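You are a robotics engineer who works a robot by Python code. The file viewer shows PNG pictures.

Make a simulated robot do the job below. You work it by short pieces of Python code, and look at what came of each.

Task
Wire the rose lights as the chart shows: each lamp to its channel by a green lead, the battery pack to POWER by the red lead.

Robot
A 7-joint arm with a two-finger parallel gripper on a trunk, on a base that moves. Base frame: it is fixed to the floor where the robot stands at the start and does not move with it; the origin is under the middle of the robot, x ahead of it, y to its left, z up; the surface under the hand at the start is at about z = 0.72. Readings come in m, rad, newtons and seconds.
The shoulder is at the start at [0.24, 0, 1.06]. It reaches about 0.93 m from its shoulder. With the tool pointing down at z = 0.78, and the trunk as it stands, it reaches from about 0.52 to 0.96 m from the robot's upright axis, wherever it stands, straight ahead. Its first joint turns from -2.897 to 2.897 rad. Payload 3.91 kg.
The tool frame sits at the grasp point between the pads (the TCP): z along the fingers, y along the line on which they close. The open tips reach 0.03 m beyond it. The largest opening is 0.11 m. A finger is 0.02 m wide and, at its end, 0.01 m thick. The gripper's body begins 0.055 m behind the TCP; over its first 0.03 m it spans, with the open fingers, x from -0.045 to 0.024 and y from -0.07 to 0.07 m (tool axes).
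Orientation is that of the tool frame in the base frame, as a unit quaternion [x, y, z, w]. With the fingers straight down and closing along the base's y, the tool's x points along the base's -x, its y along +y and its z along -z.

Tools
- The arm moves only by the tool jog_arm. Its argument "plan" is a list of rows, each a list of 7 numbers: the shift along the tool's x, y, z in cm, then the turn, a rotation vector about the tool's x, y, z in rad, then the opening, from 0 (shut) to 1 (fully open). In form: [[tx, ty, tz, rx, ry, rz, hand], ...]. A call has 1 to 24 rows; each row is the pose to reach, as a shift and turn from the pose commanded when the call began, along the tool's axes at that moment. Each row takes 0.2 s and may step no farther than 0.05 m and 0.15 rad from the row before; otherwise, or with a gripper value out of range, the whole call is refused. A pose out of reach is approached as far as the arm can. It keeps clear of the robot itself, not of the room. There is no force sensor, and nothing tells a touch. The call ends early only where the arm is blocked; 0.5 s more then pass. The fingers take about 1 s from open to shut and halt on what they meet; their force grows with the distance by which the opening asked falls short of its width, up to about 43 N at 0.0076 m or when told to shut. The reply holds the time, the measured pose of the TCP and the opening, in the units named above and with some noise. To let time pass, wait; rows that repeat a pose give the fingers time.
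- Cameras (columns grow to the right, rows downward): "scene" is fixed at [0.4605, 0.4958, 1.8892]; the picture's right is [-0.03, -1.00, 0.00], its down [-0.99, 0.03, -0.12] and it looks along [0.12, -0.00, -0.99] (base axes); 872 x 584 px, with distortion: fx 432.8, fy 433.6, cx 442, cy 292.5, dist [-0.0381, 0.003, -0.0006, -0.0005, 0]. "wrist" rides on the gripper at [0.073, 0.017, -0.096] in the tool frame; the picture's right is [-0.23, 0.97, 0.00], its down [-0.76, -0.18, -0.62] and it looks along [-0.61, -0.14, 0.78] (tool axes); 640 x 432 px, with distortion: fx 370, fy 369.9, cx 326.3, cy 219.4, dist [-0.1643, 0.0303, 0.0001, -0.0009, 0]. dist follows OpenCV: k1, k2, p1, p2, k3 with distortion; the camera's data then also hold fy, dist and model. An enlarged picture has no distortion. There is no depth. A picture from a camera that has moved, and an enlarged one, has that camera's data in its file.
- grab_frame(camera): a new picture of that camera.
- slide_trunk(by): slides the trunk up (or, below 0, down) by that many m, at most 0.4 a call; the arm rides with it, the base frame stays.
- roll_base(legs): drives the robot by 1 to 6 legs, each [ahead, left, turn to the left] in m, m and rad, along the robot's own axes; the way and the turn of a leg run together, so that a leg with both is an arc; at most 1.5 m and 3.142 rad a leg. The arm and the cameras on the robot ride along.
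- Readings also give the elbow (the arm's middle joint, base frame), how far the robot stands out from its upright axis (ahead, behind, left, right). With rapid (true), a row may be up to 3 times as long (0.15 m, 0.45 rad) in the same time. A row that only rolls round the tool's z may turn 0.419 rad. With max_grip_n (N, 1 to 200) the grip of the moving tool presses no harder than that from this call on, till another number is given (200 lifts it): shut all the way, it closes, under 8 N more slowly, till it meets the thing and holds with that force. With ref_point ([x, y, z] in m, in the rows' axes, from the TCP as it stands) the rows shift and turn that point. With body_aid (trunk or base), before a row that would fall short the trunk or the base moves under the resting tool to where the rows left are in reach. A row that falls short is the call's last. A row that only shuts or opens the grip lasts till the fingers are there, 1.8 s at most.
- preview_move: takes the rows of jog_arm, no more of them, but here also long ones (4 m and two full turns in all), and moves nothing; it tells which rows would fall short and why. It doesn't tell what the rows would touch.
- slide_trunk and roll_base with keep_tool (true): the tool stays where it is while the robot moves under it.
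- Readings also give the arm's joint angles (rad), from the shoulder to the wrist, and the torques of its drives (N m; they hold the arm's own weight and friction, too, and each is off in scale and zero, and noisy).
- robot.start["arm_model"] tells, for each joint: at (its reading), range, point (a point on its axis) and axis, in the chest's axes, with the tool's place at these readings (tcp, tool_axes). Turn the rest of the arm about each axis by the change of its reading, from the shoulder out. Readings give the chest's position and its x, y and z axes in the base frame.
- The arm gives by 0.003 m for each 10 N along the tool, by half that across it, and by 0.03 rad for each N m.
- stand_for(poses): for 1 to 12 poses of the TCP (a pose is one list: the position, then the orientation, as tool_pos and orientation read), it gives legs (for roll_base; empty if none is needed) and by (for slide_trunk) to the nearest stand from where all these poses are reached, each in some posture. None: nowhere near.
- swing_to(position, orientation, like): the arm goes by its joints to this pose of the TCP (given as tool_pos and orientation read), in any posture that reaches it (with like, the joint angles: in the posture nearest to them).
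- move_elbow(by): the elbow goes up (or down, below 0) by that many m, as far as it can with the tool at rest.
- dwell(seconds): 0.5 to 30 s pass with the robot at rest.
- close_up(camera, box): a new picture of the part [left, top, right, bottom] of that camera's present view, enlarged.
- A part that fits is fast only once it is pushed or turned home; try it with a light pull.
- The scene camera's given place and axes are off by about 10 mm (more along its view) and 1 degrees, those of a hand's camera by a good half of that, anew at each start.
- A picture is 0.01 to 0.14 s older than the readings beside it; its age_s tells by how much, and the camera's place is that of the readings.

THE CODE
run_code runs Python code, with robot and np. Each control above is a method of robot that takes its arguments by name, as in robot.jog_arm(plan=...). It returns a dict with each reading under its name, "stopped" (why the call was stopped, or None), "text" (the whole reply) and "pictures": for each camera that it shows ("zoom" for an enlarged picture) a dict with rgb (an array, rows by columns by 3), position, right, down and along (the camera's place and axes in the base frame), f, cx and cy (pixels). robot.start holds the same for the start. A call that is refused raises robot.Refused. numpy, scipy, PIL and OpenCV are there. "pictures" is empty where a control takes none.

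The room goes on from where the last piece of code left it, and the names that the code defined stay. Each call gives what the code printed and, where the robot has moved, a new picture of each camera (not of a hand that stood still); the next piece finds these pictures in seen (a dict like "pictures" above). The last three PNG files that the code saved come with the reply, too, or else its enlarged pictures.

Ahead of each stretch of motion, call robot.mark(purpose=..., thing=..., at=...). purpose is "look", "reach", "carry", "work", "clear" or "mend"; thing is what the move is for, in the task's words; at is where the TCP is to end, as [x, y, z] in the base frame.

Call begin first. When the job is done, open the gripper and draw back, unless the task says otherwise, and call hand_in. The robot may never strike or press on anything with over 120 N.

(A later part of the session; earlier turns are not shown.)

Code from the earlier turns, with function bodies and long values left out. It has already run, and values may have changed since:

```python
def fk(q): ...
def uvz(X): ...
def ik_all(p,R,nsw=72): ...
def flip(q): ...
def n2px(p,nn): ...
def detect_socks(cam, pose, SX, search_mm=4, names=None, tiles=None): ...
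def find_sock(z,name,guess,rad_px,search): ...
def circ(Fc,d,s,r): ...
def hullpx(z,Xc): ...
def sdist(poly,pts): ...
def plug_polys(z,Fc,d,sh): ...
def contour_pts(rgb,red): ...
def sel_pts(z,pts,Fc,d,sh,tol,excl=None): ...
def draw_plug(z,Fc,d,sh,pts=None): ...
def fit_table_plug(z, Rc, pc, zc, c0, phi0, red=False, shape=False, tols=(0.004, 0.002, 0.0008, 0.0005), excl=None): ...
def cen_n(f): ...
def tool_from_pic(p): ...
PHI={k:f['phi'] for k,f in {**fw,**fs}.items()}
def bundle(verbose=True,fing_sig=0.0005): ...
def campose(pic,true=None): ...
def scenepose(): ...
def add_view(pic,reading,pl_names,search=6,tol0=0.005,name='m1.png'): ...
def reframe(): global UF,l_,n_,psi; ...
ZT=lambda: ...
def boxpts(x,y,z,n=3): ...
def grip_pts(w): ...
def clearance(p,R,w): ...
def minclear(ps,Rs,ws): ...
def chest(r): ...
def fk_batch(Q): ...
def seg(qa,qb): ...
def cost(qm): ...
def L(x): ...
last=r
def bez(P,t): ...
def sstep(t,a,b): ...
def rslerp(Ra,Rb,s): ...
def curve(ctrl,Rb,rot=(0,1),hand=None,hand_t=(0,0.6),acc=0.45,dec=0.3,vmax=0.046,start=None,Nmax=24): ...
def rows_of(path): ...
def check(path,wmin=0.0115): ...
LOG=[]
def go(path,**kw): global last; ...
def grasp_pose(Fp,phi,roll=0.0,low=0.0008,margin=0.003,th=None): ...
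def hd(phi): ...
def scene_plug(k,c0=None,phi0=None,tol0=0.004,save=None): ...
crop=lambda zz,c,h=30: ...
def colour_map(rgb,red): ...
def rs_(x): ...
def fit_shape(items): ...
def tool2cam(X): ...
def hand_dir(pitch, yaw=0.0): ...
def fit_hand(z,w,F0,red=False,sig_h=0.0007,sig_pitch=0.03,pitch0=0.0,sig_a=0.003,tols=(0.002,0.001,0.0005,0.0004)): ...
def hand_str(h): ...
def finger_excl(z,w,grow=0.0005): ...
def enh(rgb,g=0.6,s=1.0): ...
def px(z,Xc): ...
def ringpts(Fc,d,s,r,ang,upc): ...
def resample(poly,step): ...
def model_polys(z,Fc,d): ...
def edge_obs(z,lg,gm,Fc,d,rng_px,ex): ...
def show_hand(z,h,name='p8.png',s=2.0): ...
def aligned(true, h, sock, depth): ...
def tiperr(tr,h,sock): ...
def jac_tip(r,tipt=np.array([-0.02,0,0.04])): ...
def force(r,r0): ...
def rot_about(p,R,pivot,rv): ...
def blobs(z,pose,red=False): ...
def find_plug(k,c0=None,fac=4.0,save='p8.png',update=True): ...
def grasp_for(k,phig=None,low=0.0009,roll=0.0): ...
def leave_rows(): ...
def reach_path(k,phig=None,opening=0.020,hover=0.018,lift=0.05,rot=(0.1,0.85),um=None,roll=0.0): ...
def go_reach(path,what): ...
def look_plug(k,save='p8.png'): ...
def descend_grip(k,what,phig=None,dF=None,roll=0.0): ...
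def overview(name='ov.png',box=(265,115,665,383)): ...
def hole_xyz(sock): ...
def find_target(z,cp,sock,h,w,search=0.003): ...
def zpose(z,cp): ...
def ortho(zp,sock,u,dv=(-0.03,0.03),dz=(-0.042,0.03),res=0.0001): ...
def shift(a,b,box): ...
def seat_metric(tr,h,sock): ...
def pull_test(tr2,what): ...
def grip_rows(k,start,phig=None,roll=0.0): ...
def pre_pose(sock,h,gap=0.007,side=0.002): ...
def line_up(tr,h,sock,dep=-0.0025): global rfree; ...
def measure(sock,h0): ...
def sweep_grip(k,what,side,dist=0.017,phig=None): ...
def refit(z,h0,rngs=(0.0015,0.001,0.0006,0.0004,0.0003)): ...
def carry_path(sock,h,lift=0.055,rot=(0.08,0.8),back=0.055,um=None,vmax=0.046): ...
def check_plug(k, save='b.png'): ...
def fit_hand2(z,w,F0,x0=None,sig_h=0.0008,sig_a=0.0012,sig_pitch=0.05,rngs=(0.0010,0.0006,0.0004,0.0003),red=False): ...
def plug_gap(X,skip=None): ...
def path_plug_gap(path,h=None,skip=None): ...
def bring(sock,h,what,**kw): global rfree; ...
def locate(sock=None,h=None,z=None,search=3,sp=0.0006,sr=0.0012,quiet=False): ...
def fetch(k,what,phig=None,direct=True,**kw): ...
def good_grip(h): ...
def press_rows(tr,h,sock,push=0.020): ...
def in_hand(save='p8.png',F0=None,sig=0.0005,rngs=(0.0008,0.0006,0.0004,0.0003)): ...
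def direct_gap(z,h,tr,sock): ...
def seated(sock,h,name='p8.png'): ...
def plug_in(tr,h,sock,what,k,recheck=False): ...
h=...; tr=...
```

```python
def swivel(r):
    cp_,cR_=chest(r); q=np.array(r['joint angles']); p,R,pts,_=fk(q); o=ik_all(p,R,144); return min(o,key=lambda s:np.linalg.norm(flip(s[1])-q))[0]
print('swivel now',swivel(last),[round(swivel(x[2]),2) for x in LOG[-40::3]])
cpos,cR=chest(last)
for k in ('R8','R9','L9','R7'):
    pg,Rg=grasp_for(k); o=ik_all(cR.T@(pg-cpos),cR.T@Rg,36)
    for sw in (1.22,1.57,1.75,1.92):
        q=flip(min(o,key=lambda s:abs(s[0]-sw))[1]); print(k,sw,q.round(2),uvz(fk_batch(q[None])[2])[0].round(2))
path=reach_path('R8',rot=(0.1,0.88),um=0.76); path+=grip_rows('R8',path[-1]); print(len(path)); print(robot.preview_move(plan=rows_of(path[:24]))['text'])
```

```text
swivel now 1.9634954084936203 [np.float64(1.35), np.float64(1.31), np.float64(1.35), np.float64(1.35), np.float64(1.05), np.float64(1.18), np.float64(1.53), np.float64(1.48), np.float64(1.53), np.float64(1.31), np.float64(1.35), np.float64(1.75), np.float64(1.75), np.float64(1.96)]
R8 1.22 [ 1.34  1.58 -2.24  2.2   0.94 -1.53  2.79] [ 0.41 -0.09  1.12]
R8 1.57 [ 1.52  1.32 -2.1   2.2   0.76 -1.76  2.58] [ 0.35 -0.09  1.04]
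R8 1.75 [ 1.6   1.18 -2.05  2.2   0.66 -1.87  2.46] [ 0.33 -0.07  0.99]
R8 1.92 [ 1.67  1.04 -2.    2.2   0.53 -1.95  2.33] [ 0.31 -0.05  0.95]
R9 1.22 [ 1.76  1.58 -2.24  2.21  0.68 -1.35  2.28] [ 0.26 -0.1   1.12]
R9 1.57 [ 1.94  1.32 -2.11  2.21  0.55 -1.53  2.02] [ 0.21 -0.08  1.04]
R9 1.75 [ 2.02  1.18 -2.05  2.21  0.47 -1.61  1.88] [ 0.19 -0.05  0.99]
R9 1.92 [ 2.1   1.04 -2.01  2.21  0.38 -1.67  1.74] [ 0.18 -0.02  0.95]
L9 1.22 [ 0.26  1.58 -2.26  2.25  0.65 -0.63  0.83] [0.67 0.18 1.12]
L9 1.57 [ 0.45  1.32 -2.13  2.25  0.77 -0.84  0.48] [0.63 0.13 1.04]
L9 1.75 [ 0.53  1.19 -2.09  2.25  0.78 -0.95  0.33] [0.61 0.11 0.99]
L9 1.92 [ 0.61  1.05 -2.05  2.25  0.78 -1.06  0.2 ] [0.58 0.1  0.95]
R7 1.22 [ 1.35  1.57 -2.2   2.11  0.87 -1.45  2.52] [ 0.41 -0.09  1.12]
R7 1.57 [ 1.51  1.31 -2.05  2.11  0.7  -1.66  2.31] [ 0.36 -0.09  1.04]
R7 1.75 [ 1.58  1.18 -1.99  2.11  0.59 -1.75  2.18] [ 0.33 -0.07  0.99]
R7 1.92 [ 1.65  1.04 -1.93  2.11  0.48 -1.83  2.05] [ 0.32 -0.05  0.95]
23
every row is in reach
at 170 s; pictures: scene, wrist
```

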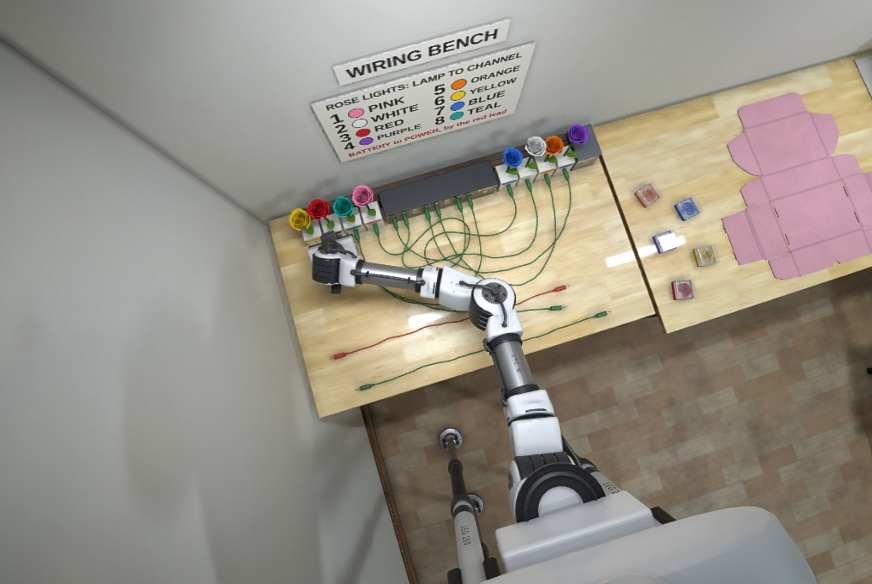

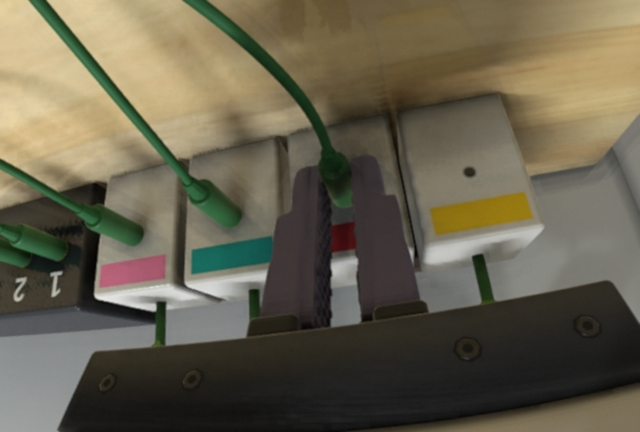

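```python
fetch('R8','green lead 8, right plug',direct=False,rot=(0.1,0.88),um=0.76); print(last['elbow'])
f=look_plug('R8','b.png')
if f is not None and np.linalg.norm(f['dF'])<0.003:
    descend_grip('R8','green lead 8, right plug'); h=in_hand('c.png'); overview()
```

```text
19 {'f_table': 18.9, 'b_table': 65.2, 'f_face': 17.5, 'b_face': 28.3, 'wall': 100.2, 'left': 113.5} plug gap 29.1
t 170.5 rows 1 err mm [-0.  -0.2  1.7] w 0.0196 q [ 0.18  1.1  -1.48  1.35  0.61 -1.35  1.19] tau [-0.45, 17.95, 8.16, 3.48, -0.52, 0.14, 0.07] trunk 0.023
t 174.5 rows 18 err mm [-0.2 -1.1 -0.1] w 0.0196 q [ 1.49  1.41 -2.1   2.22  0.84 -1.73  2.63] tau [-0.15, 12.4, 6.71, 3.11, -0.35, -0.57, 0.09] trunk 0.023
[0.375, 0.0073, 1.0678]
R8 wrist vs scene: along -1.1 side -0.9 mm, yaw 0.2 deg, rms 0.117
t 176.1 rows 4 err mm [ 0.  -0.6  1. ] w 0.0106 q [ 1.48  1.38 -2.13  2.19  0.81 -1.71  2.63] tau [-0.17, 12.61, 6.96, 2.94, -0.28, -0.55, 0.07] trunk 0.023
F [-9.6  -0.08 35.29] pitch 0.5(0.2) yaw -0.2 dh -0.30 da -0.70 y -0.02 rms 0.035 n 134 sd_up 0.19
at 176 s; pictures: scene, wrist, b.png, c.png, ov.png
```

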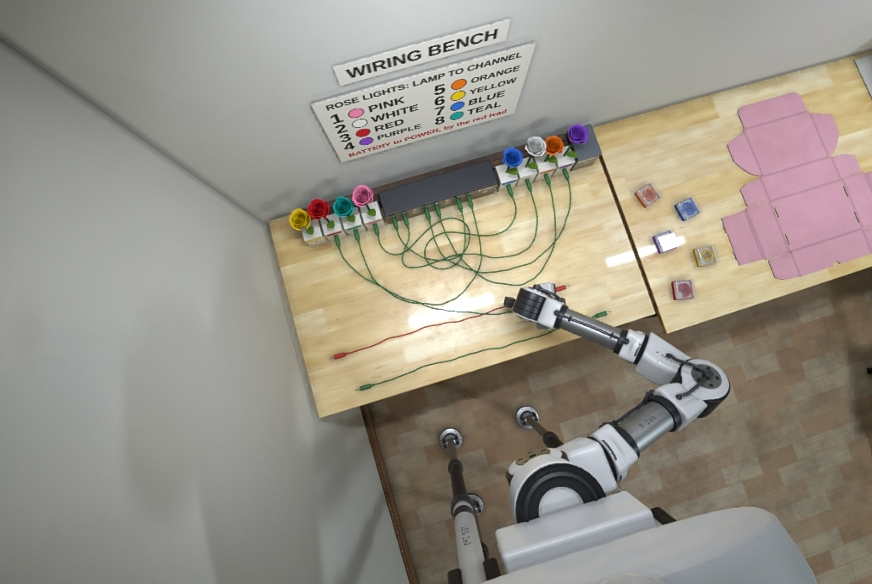

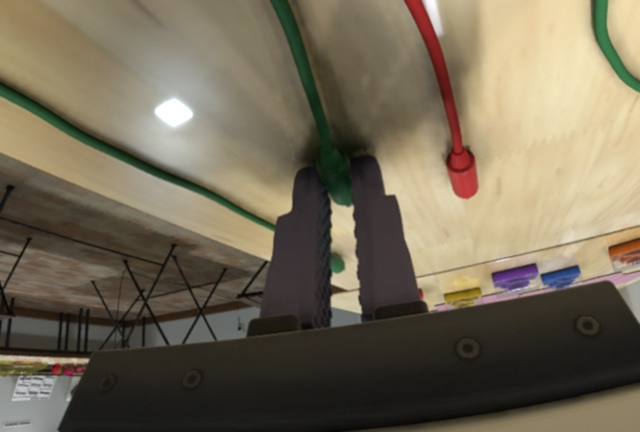

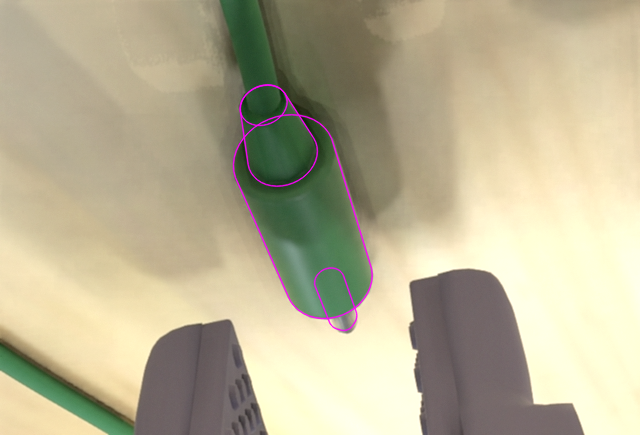

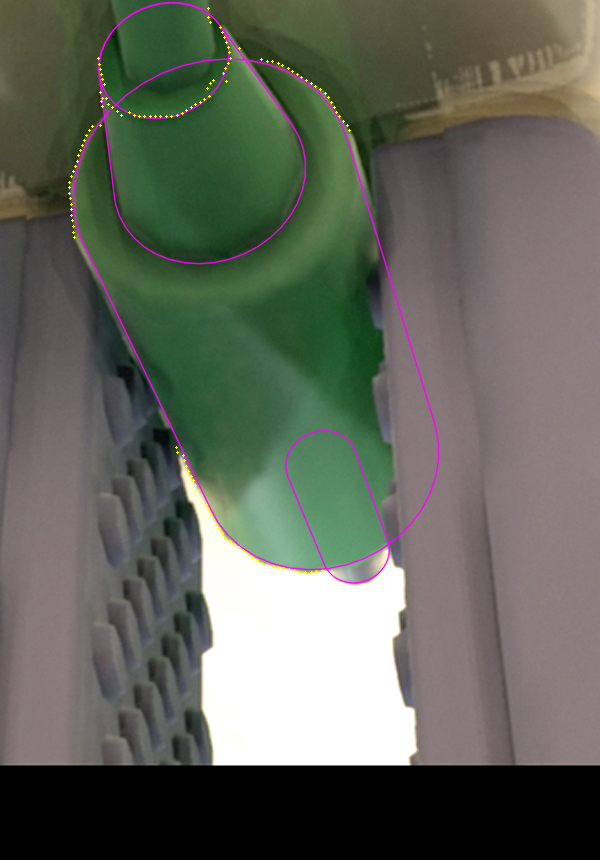

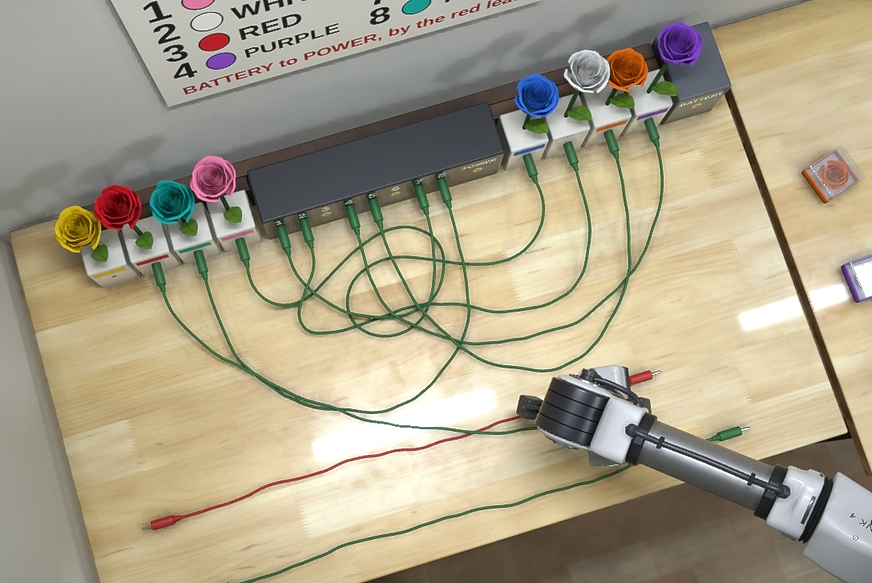

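```python
tr,h=bring('3',h,'green lead 8 plug to channel 3',lift=0.07,rot=(0.12,0.75),um=0.72,back=0.075); overview()
```

```text
19 {'f_table': 20.2, 'b_table': 66.5, 'f_face': 22.3, 'b_face': 32.7, 'wall': 105.0, 'left': 334.4} plug gap 8.0
t 180.4 rows 19 err mm [0.1 0.  0.7] w 0.0106 q [ 0.68  1.51 -1.99  1.71  0.89 -0.97  1.31] tau [0.27, 16.6, 9.08, 0.79, -0.56, 0.01, 0.13] trunk 0.023
F [-9.72 -0.27 35.59] pitch 0.5(0.1) yaw -0.5 dh -0.50 da -0.45 y -0.13 rms 0.037 n 120 sd_up 0.17
locate ['6', 'POWER', '3*'] res mm [0.04 0.03 0.03] true-cmd uvz [ 0.13 -0.25 -0.51] rot [-0.4 -1.7 -0.8] target score 4.04 vis 0.46
tip - socket (u,v,z) mm [-6.58  1.46 -0.64] dir [ 1.    -0.006  0.002]
at 180 s; pictures: scene, wrist, p8.png, ov.png
```

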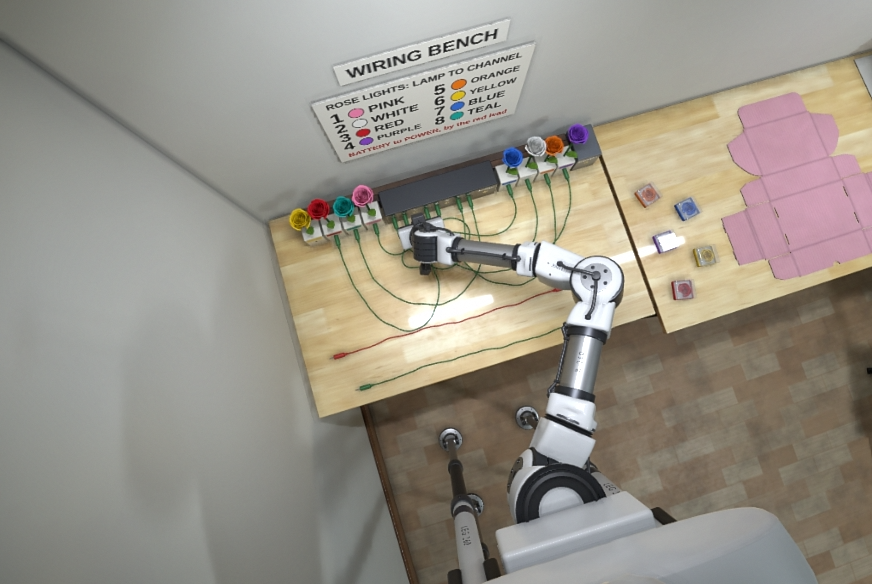

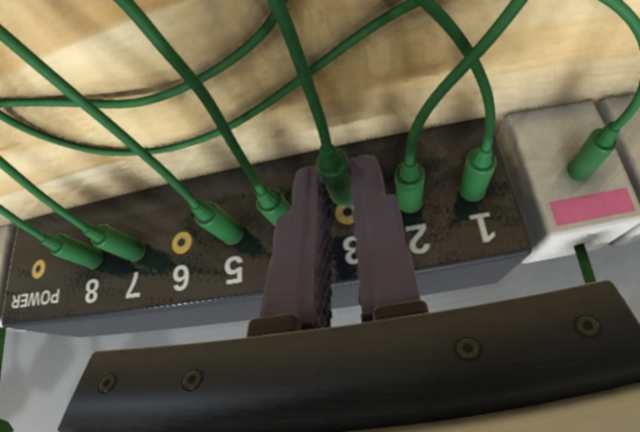

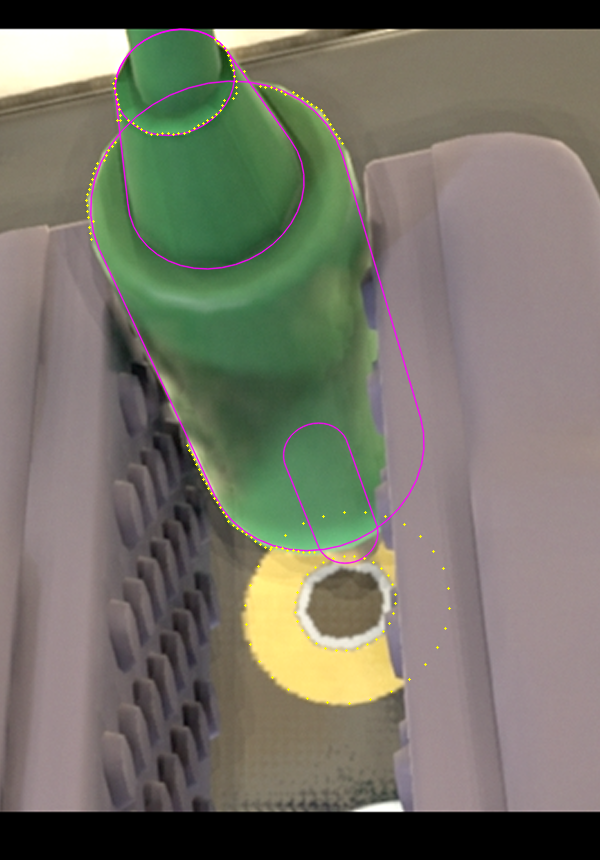

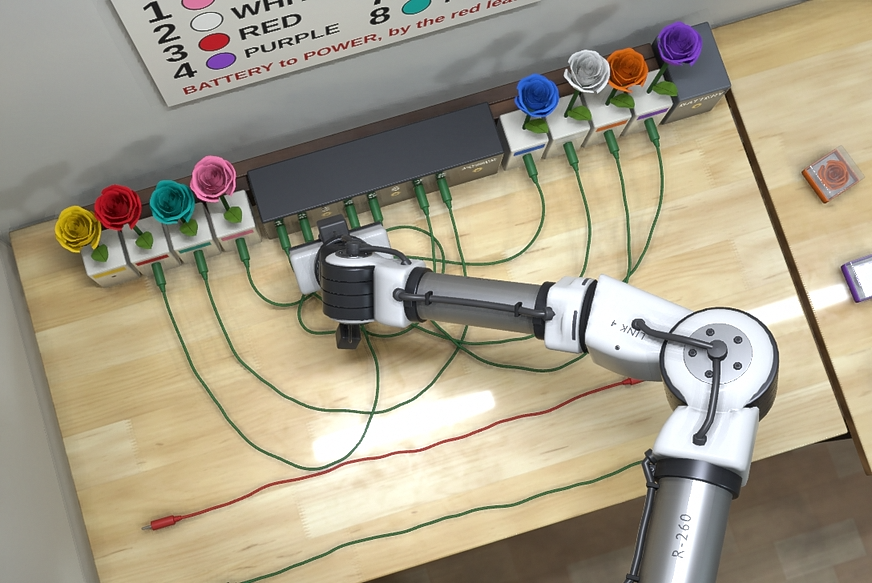

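```python
ok,tr3,h3=plug_in(tr,h,'3','green lead 8 plug into channel 3','R8')
find_plug('L9',save=None); check_plug('R9'); overview(box=(265,130,685,412))
```

```text
t 182.0 rows 8 err mm [-5.4 -1.9 -0.7] w 0.0106 q [ 0.65  1.51 -1.98  1.63  0.96 -0.94  1.25] tau [-1.39, 20.17, 13.02, -4.16, -2.57, 1.6, 0.0] trunk 0.023
locate ['6', 'POWER'] res mm [0.09 0.09] true-cmd uvz [-4.7  -0.39 -0.99] rot [-2.1 15.3 -6.2] 
tip [14.66 -0.33 -0.61] pitch in hand 1.0 SEAT -0.05 direct gap -0.51 force [16.7  3.1 -2.2]
t 182.7 rows 2 err mm [ 1.3  0.3 -0.5] w 0.0106 q [ 0.65  1.51 -1.98  1.64  0.94 -0.94  1.26] tau [0.55, 16.05, 7.39, 1.38, 0.17, -0.28, 0.11] trunk 0.023
locate ['6', 'POWER'] res mm [0.01 0.01] true-cmd uvz [ 1.93  0.06 -0.21] rot [ 3.2 -5.3  2.6] 
tip [14.24 -0.03 -0.03] pitch in hand 1.1 SEAT 0.51 direct gap -0.63 force [-3.4 -0.8 -0.6]
HOLDS -0.05 0.51 -0.51 -0.63
L9 uv [0.54   0.5732] heading 89.8 rms 0.175 moved mm 0.0
R9 hidden
at 183 s; pictures: scene, wrist, a.png, b.png, ov.png
```

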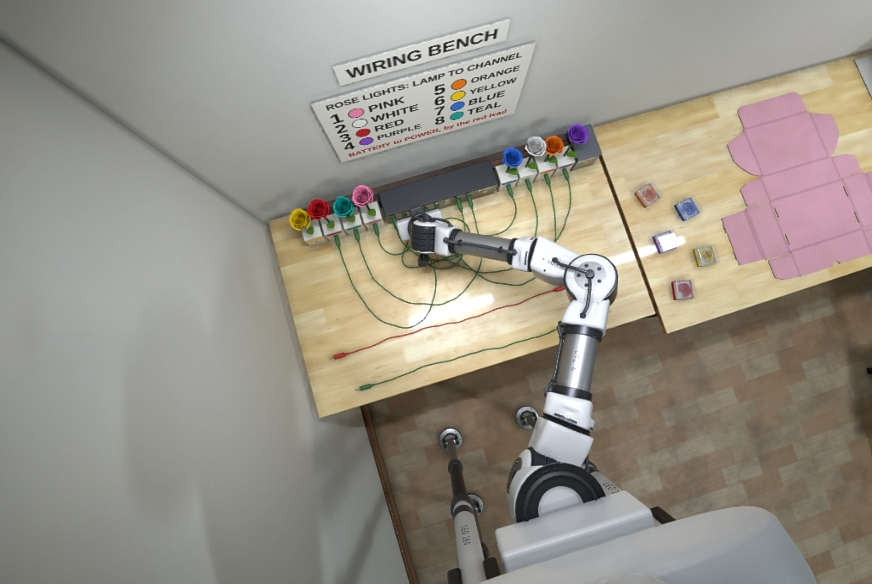

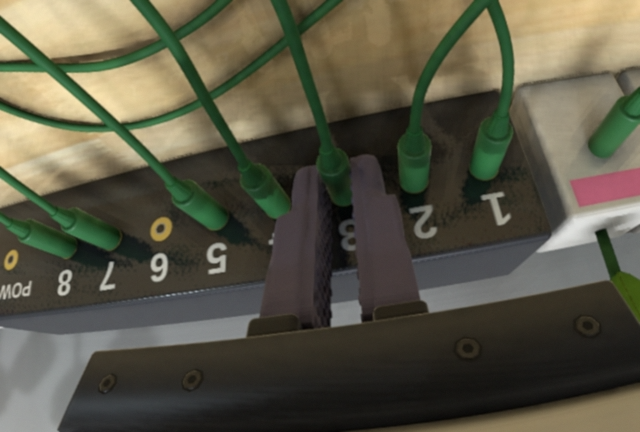

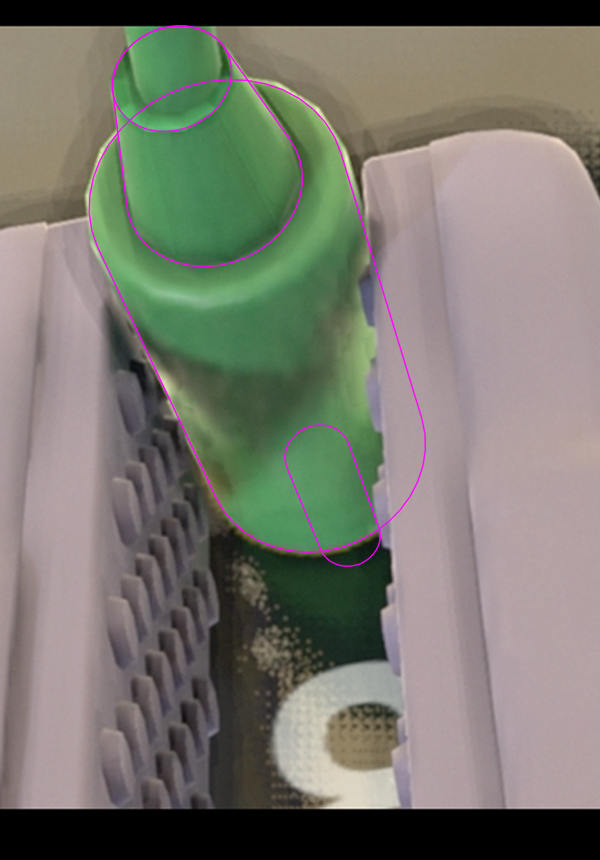

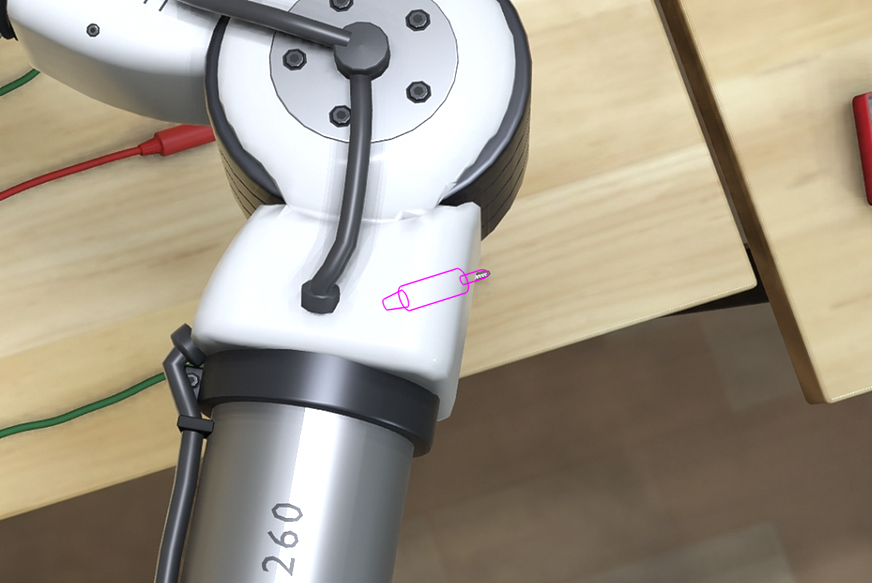

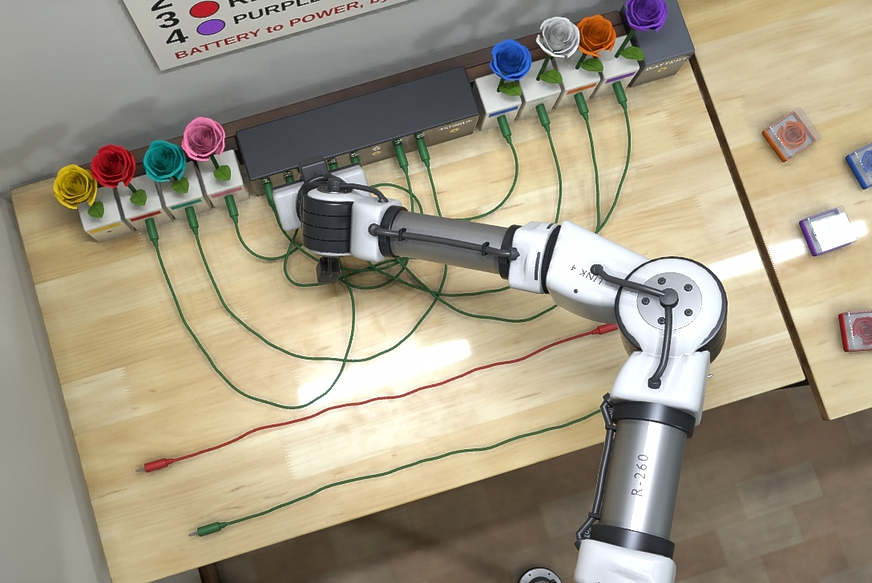

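```python
fetch('R9','green lead 9, right plug',direct=False,rot=(0.1,0.88),um=0.74); print(last['elbow'])
f=look_plug('R9','b.png')
if f is not None and np.linalg.norm(f['dF'])<0.003:
    PHI['R9']=f['phi']; descend_grip('R9','green lead 9, right plug',dF=f['dF']*0.5); h=in_hand('c.png')
```

```text
18 {'f_table': 18.9, 'b_table': 65.2, 'f_face': 15.0, 'b_face': 25.0, 'wall': 97.7, 'left': 336.3} plug gap 4.8
t 183.5 rows 1 err mm [-0.3 -1.   1. ] w 0.0197 q [ 0.65  1.51 -1.98  1.64  0.95 -0.95  1.25] tau [-0.64, 17.88, 9.06, 0.15, -0.35, 0.04, 0.04] trunk 0.023
t 187.3 rows 17 err mm [ 1.4 -2.2 -0.1] w 0.0197 q [ 1.78  1.6  -2.21  2.23  0.71 -1.36  2.25] tau [-0.13, 13.17, 6.67, 2.41, -0.51, -0.36, 0.09] trunk 0.023
[0.2739, -0.0268, 1.1352]
R9 wrist vs scene: along -1.5 side -0.4 mm, yaw -0.7 deg, rms 0.083
t 189.0 rows 4 err mm [1.4 0.6 0.6] w 0.0103 q [ 1.76  1.57 -2.24  2.2   0.68 -1.36  2.28] tau [-0.13, 13.73, 6.81, 2.07, -0.45, -0.39, 0.05] trunk 0.023
F [-9.77  0.03 35.53] pitch 0.3(0.2) yaw 0.1 dh -0.34 da -0.43 y -0.00 rms 0.046 n 131 sd_up 0.19
at 189 s; pictures: scene, wrist, b.png, c.png
```

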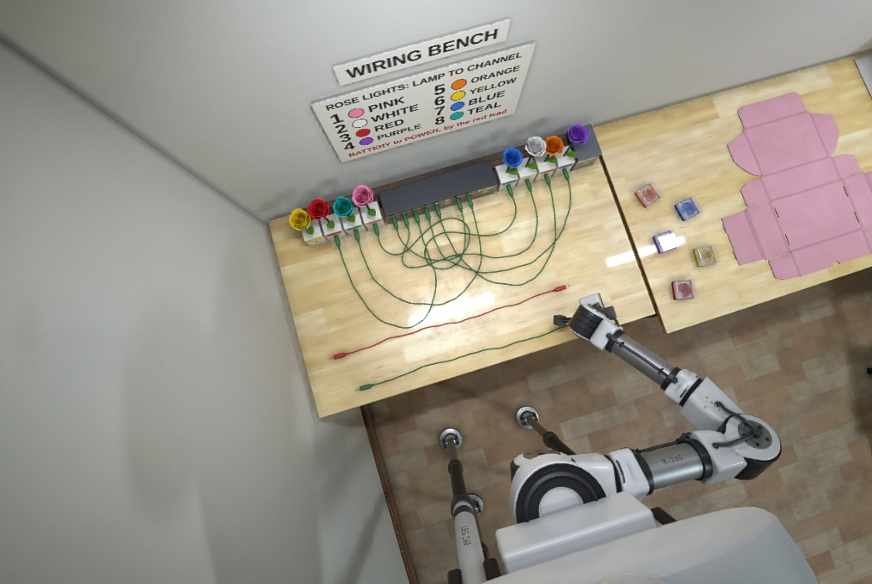

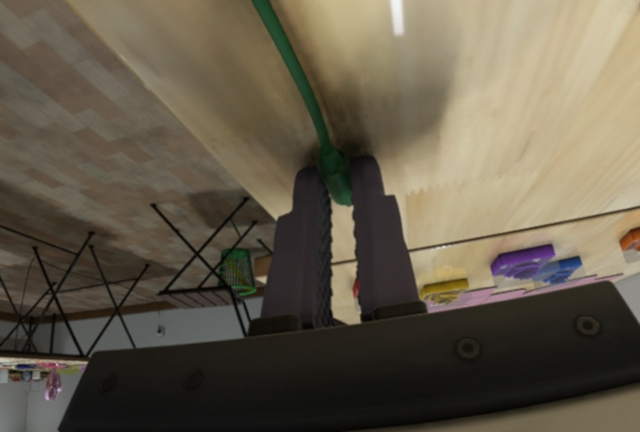

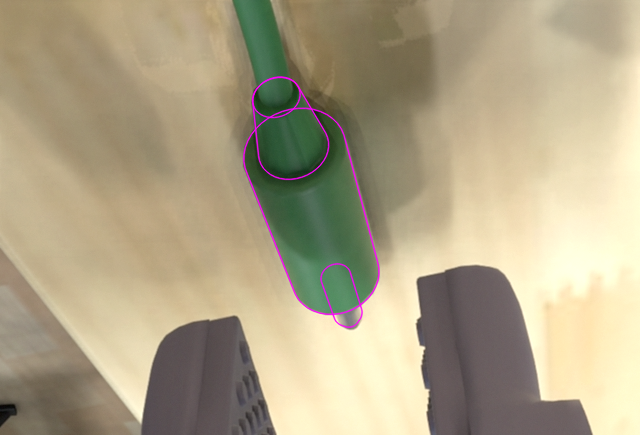

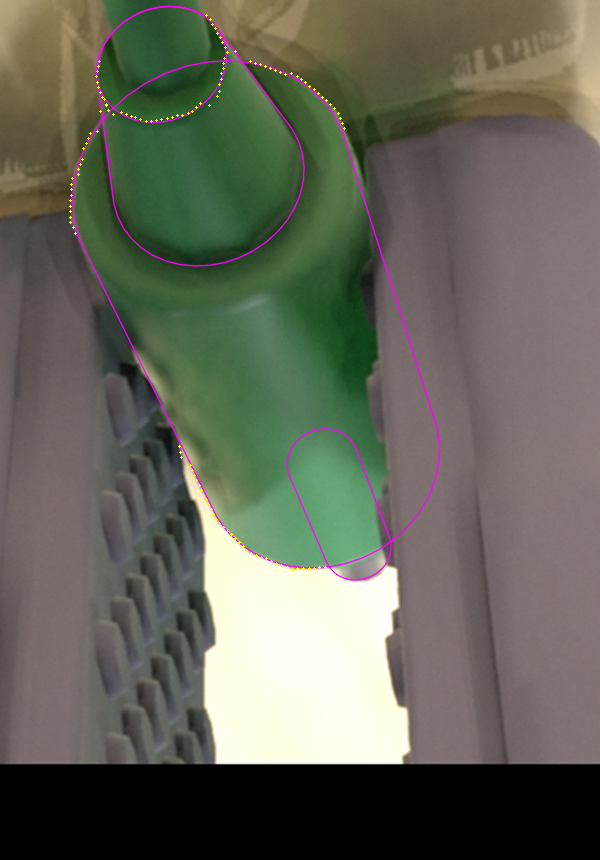

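```python
tr,h=bring('6',h,'green lead 9 plug to channel 6',lift=0.08,rot=(0.22,0.8),um=0.76,back=0.075); overview(box=(265,130,685,412))
```

```text
19 {'f_table': 19.0, 'b_table': 65.3, 'f_face': 22.5, 'b_face': 33.4, 'wall': 105.2, 'left': 424.2} plug gap 7.9
t 193.3 rows 19 err mm [ 1.3  0.2 -0.9] w 0.0103 q [ 0.85  1.57 -2.04  1.73  0.94 -0.84  1.19] tau [-0.44, 16.43, 9.07, -0.01, -0.35, 0.07, 0.12] trunk 0.023
F [-9.82 -0.04 35.65] pitch 0.4(0.2) yaw -0.1 dh -0.45 da -0.33 y -0.01 rms 0.035 n 120 sd_up 0.17
locate ['POWER', '6*'] res mm [0.03 0.02] true-cmd uvz [ 0.48 -1.03 -1.28] rot [ 0.4  0.5 -1.5] target score 4.25 vis 0.40
tip - socket (u,v,z) mm [-6.43  0.8  -1.35] dir [ 1.    -0.005  0.001]
at 193 s; pictures: scene, wrist, p8.png, ov.png
```

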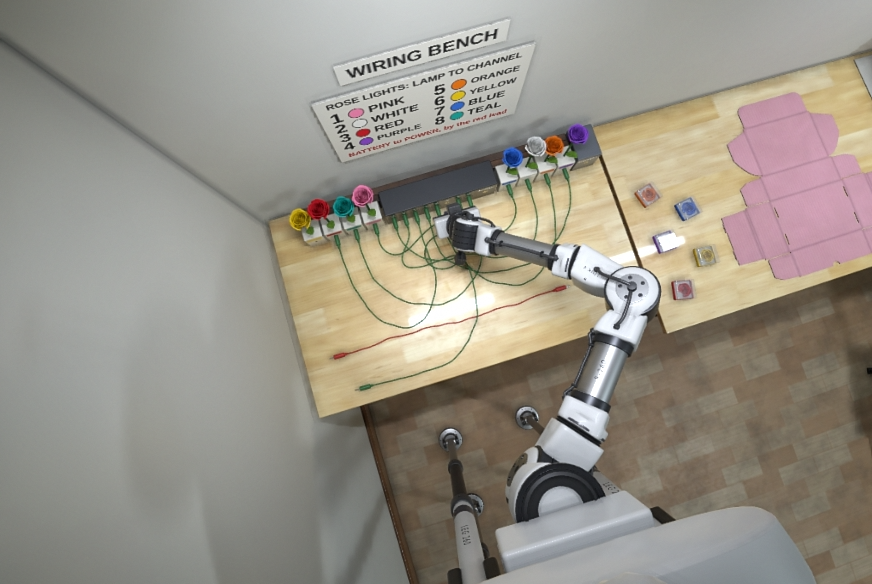

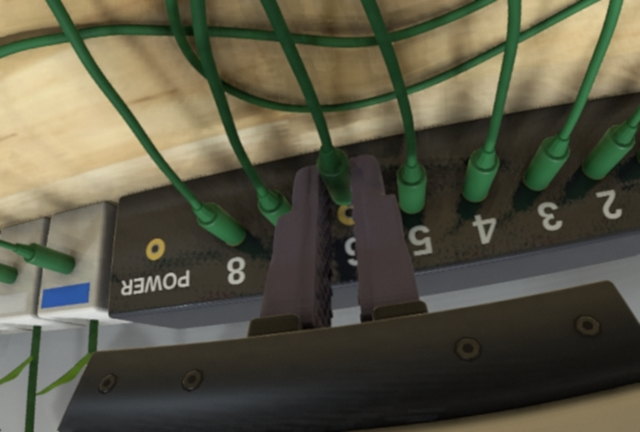

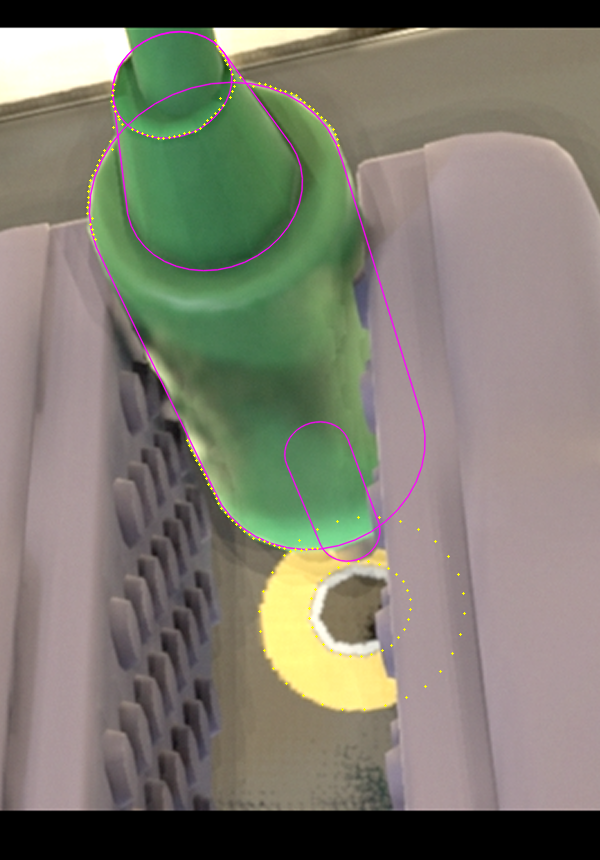

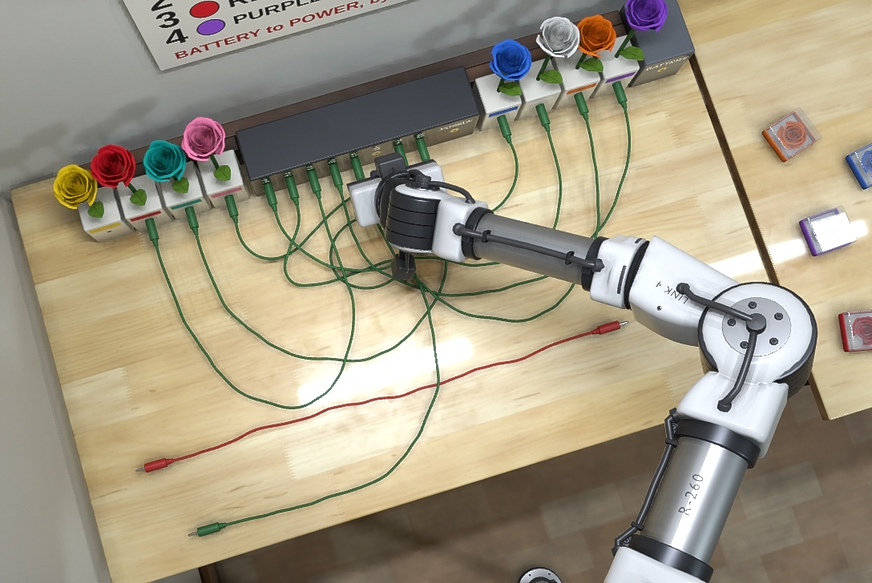

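```python
ok,tr3,h3=plug_in(tr,h,'6','green lead 9 plug into channel 6','R9')
find_plug('L9',save='b.png')
```

```text
t 194.9 rows 8 err mm [-4.8 -2.3  1.3] w 0.0102 q [ 0.81  1.57 -2.04  1.65  1.01 -0.81  1.13] tau [-2.33, 20.17, 13.33, -4.63, -2.31, 1.93, 0.0] trunk 0.023
locate ['POWER'] res mm [0.02] true-cmd uvz [-5.5  -0.63 -0.85] rot [ 1.6 16.6 -3.4] 
tip [13.53  0.08  0.43] pitch in hand 1.0 SEAT 0.8 direct gap -0.62 force [17.5  1.8 -1.6]
t 195.5 rows 2 err mm [2.7 0.4 1.6] w 0.0103 q [ 0.81  1.57 -2.04  1.66  1.   -0.81  1.14] tau [0.81, 17.25, 8.69, 0.36, -0.18, -0.09, 0.1] trunk 0.023
locate ['POWER'] res mm [0.02] true-cmd uvz [ 2.47 -0.12 -0.53] rot [-0.3 -1.3  1. ] 
tip [13.55  0.03  0.45] pitch in hand 1.1 SEAT 0.82 direct gap -0.63 force [-2.9 -1.1  2.3]
HOLDS 0.8 0.82 -0.62 -0.63
L9 uv [0.5397 0.5737] heading 88.2 rms 0.171 moved mm 0.6
at 196 s; pictures: scene, wrist, a.png, b.png
```

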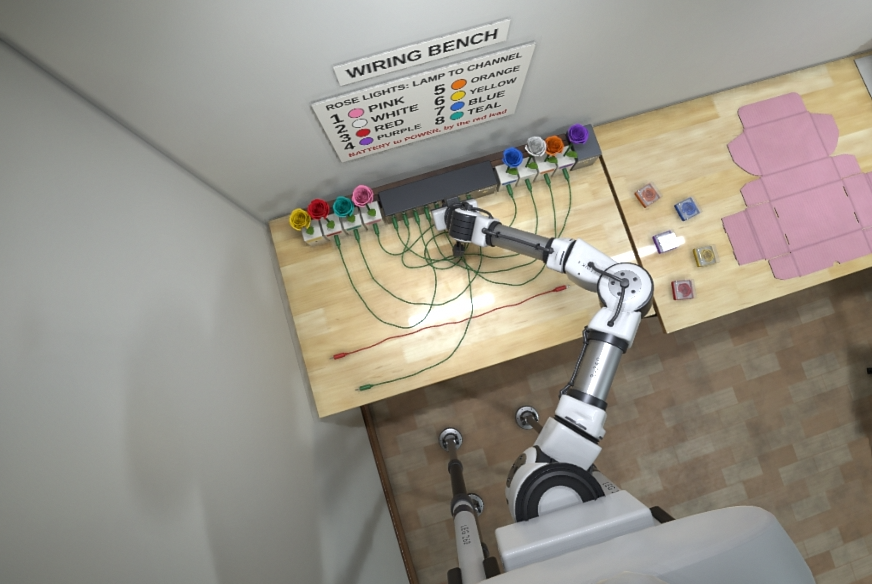

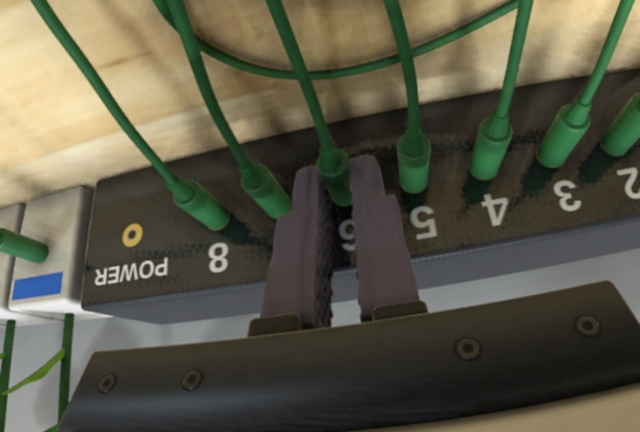

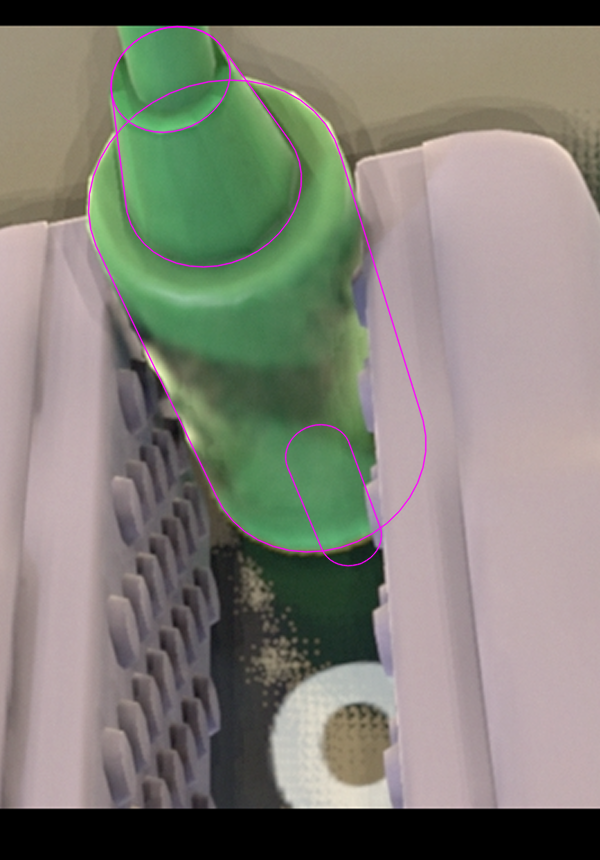

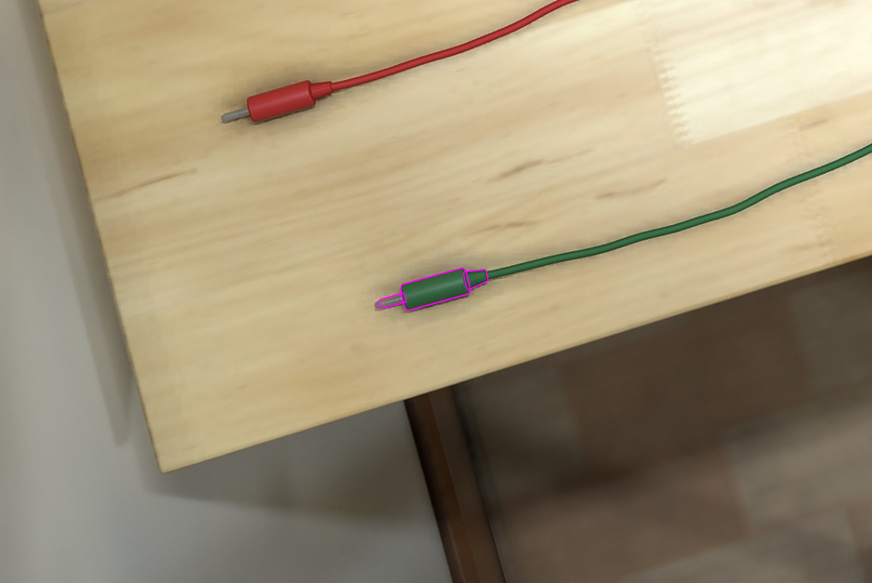

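```python
fetch('L9','green lead 9, left plug',rot=(0.1,0.85),um=0.76); h=in_hand('c.png'); print(last['elbow'])
if good_grip(h): tr,h=bring('yellow',h,'green lead 9 plug to the yellow lamp',lift=0.08,rot=(0.12,0.78),um=0.62,back=0.07); overview(box=(265,130,685,412))
```

```text
21 {'f_table': 0.9, 'b_table': 47.2, 'f_face': 16.3, 'b_face': 26.6, 'wall': 99.0, 'left': 119.7} plug gap 4.8
t 196.3 rows 1 err mm [ 0.3 -0.1 -0.6] w 0.0204 q [ 0.81  1.57 -2.03  1.66  1.02 -0.81  1.13] tau [-0.65, 17.77, 8.81, -0.41, -0.29, 0.1, 0.02] trunk 0.023
t 201.1 rows 20 err mm [-0.4 -1.2 -1.1] w 0.0101 q [ 0.33  1.48 -2.21  2.26  0.68 -0.73  0.74] tau [-0.19, 12.36, 6.99, 3.22, -0.25, 0.37, 0.06] trunk 0.023
F [-10.87   0.11  34.97] pitch 0.6(0.2) yaw -0.0 dh 0.60 da 0.24 y 0.11 rms 0.031 n 119 sd_up 0.18
[0.5862, 0.334, 1.0845]
18 {'f_table': 20.6, 'b_table': 66.9, 'f_face': 23.6, 'b_face': 34.0, 'wall': 106.3, 'left': 59.2} plug gap 35.7
t 205.1 rows 18 err mm [ 0.8  0.5 -0.7] w 0.0102 q [ 0.04  1.33 -1.74  1.28  0.86 -1.22  1.41] tau [0.36, 19.17, 8.26, 1.42, -0.62, 0.04, 0.12] trunk 0.023
F [-10.86  -0.18  35.24] pitch 0.4(0.2) yaw -0.3 dh 0.40 da 0.36 y -0.07 rms 0.055 n 104 sd_up 0.17
locate ['yellow*'] res mm [0.01] true-cmd uvz [ 0.56  0.3  -0.93] rot [ 5.3  3.7 -0.1] target score 2.99 vis 0.60
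tip - socket (u,v,z) mm [-6.41  2.06 -1.36] dir [ 1.    -0.006 -0.006]
at 205 s; pictures: scene, wrist, c.png, p8.png, ov.png
```

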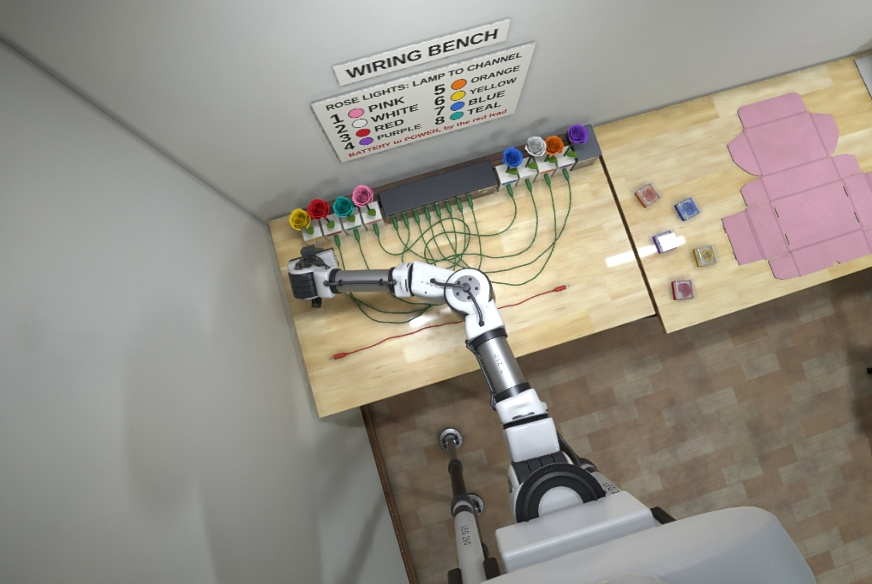

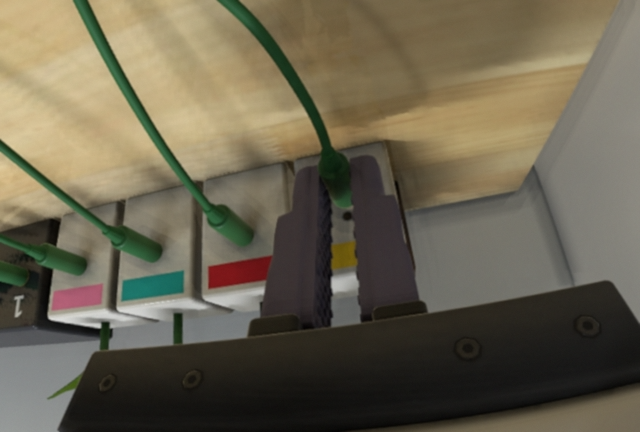

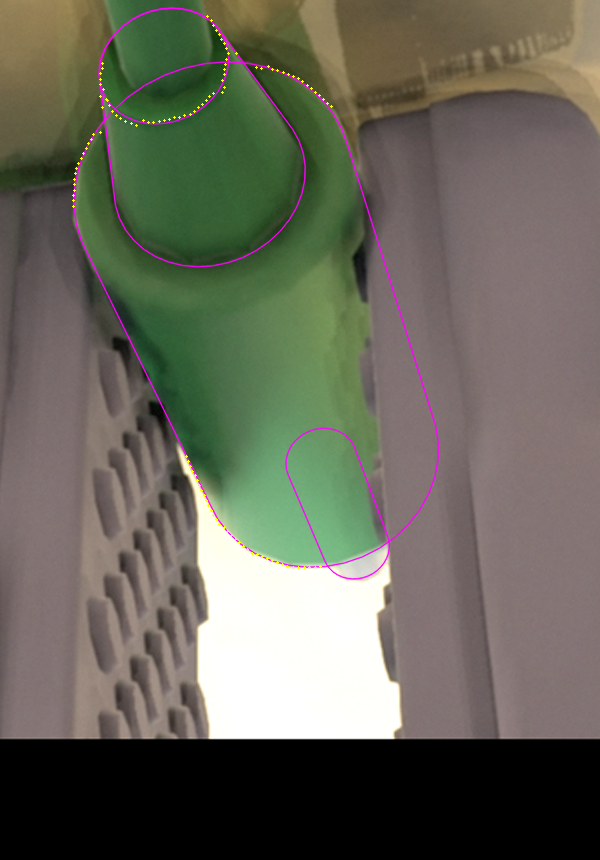

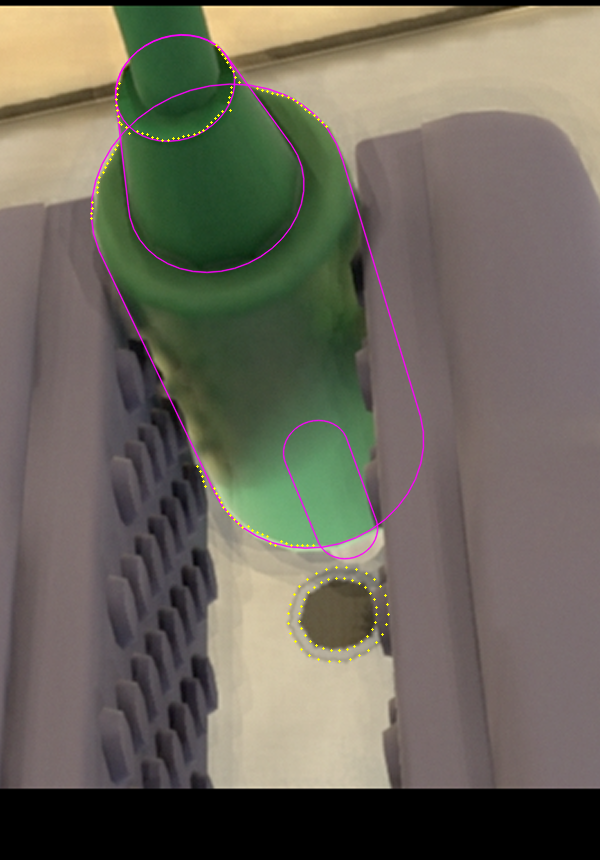

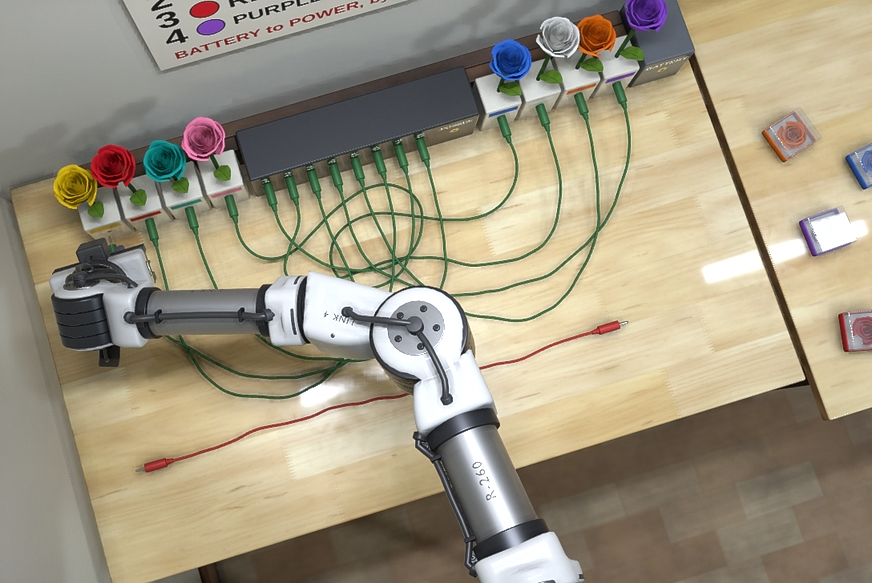

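```python
ok,tr3,h3=plug_in(tr,h,'yellow','green lead 9 plug into the yellow lamp','L9')
find_plug('L7',save='b.png'); find_plug('R7',save=None)
```

```text
t 206.8 rows 8 err mm [-6.4 -0.9  1.1] w 0.0101 q [ 0.01  1.33 -1.74  1.19  0.89 -1.18  1.36] tau [2.49, 24.7, 10.07, -2.41, -3.07, 1.76, 0.0] trunk 0.023
locate [] res mm None true-cmd uvz [-6.66  0.18  0.2 ] rot [-2.7 20.7 -1.9] 
tip [12.29 -0.11  1.47] pitch in hand 1.9 SEAT 0.87 direct gap -0.38 force [15.3  4.5 -0.9]
t 207.8 rows 2 err mm [2.7 1.3 0.5] w 0.0101 q [ 0.02  1.33 -1.73  1.2   0.88 -1.18  1.35] tau [-1.04, 19.63, 8.08, 2.49, 0.06, -0.55, 0.13] trunk 0.023
locate [] res mm None true-cmd uvz [ 2.96 -0.6   0.6 ] rot [-0.  -1.8  4.3] 
tip [12.79 -0.56  2.42] pitch in hand 1.5 SEAT 3.51 direct gap -0.38 force [-6.1 -1.8  3.7]
HOLDS 0.87 3.51 -0.38 -0.38
L7 uv [0.6388 0.6173] heading 89.2 rms 0.118 moved mm 0.2
R7 uv [ 0.6392 -0.0054] heading -90.0 rms 0.099 moved mm 0.3
at 208 s; pictures: scene, wrist, a.png, b.png
```

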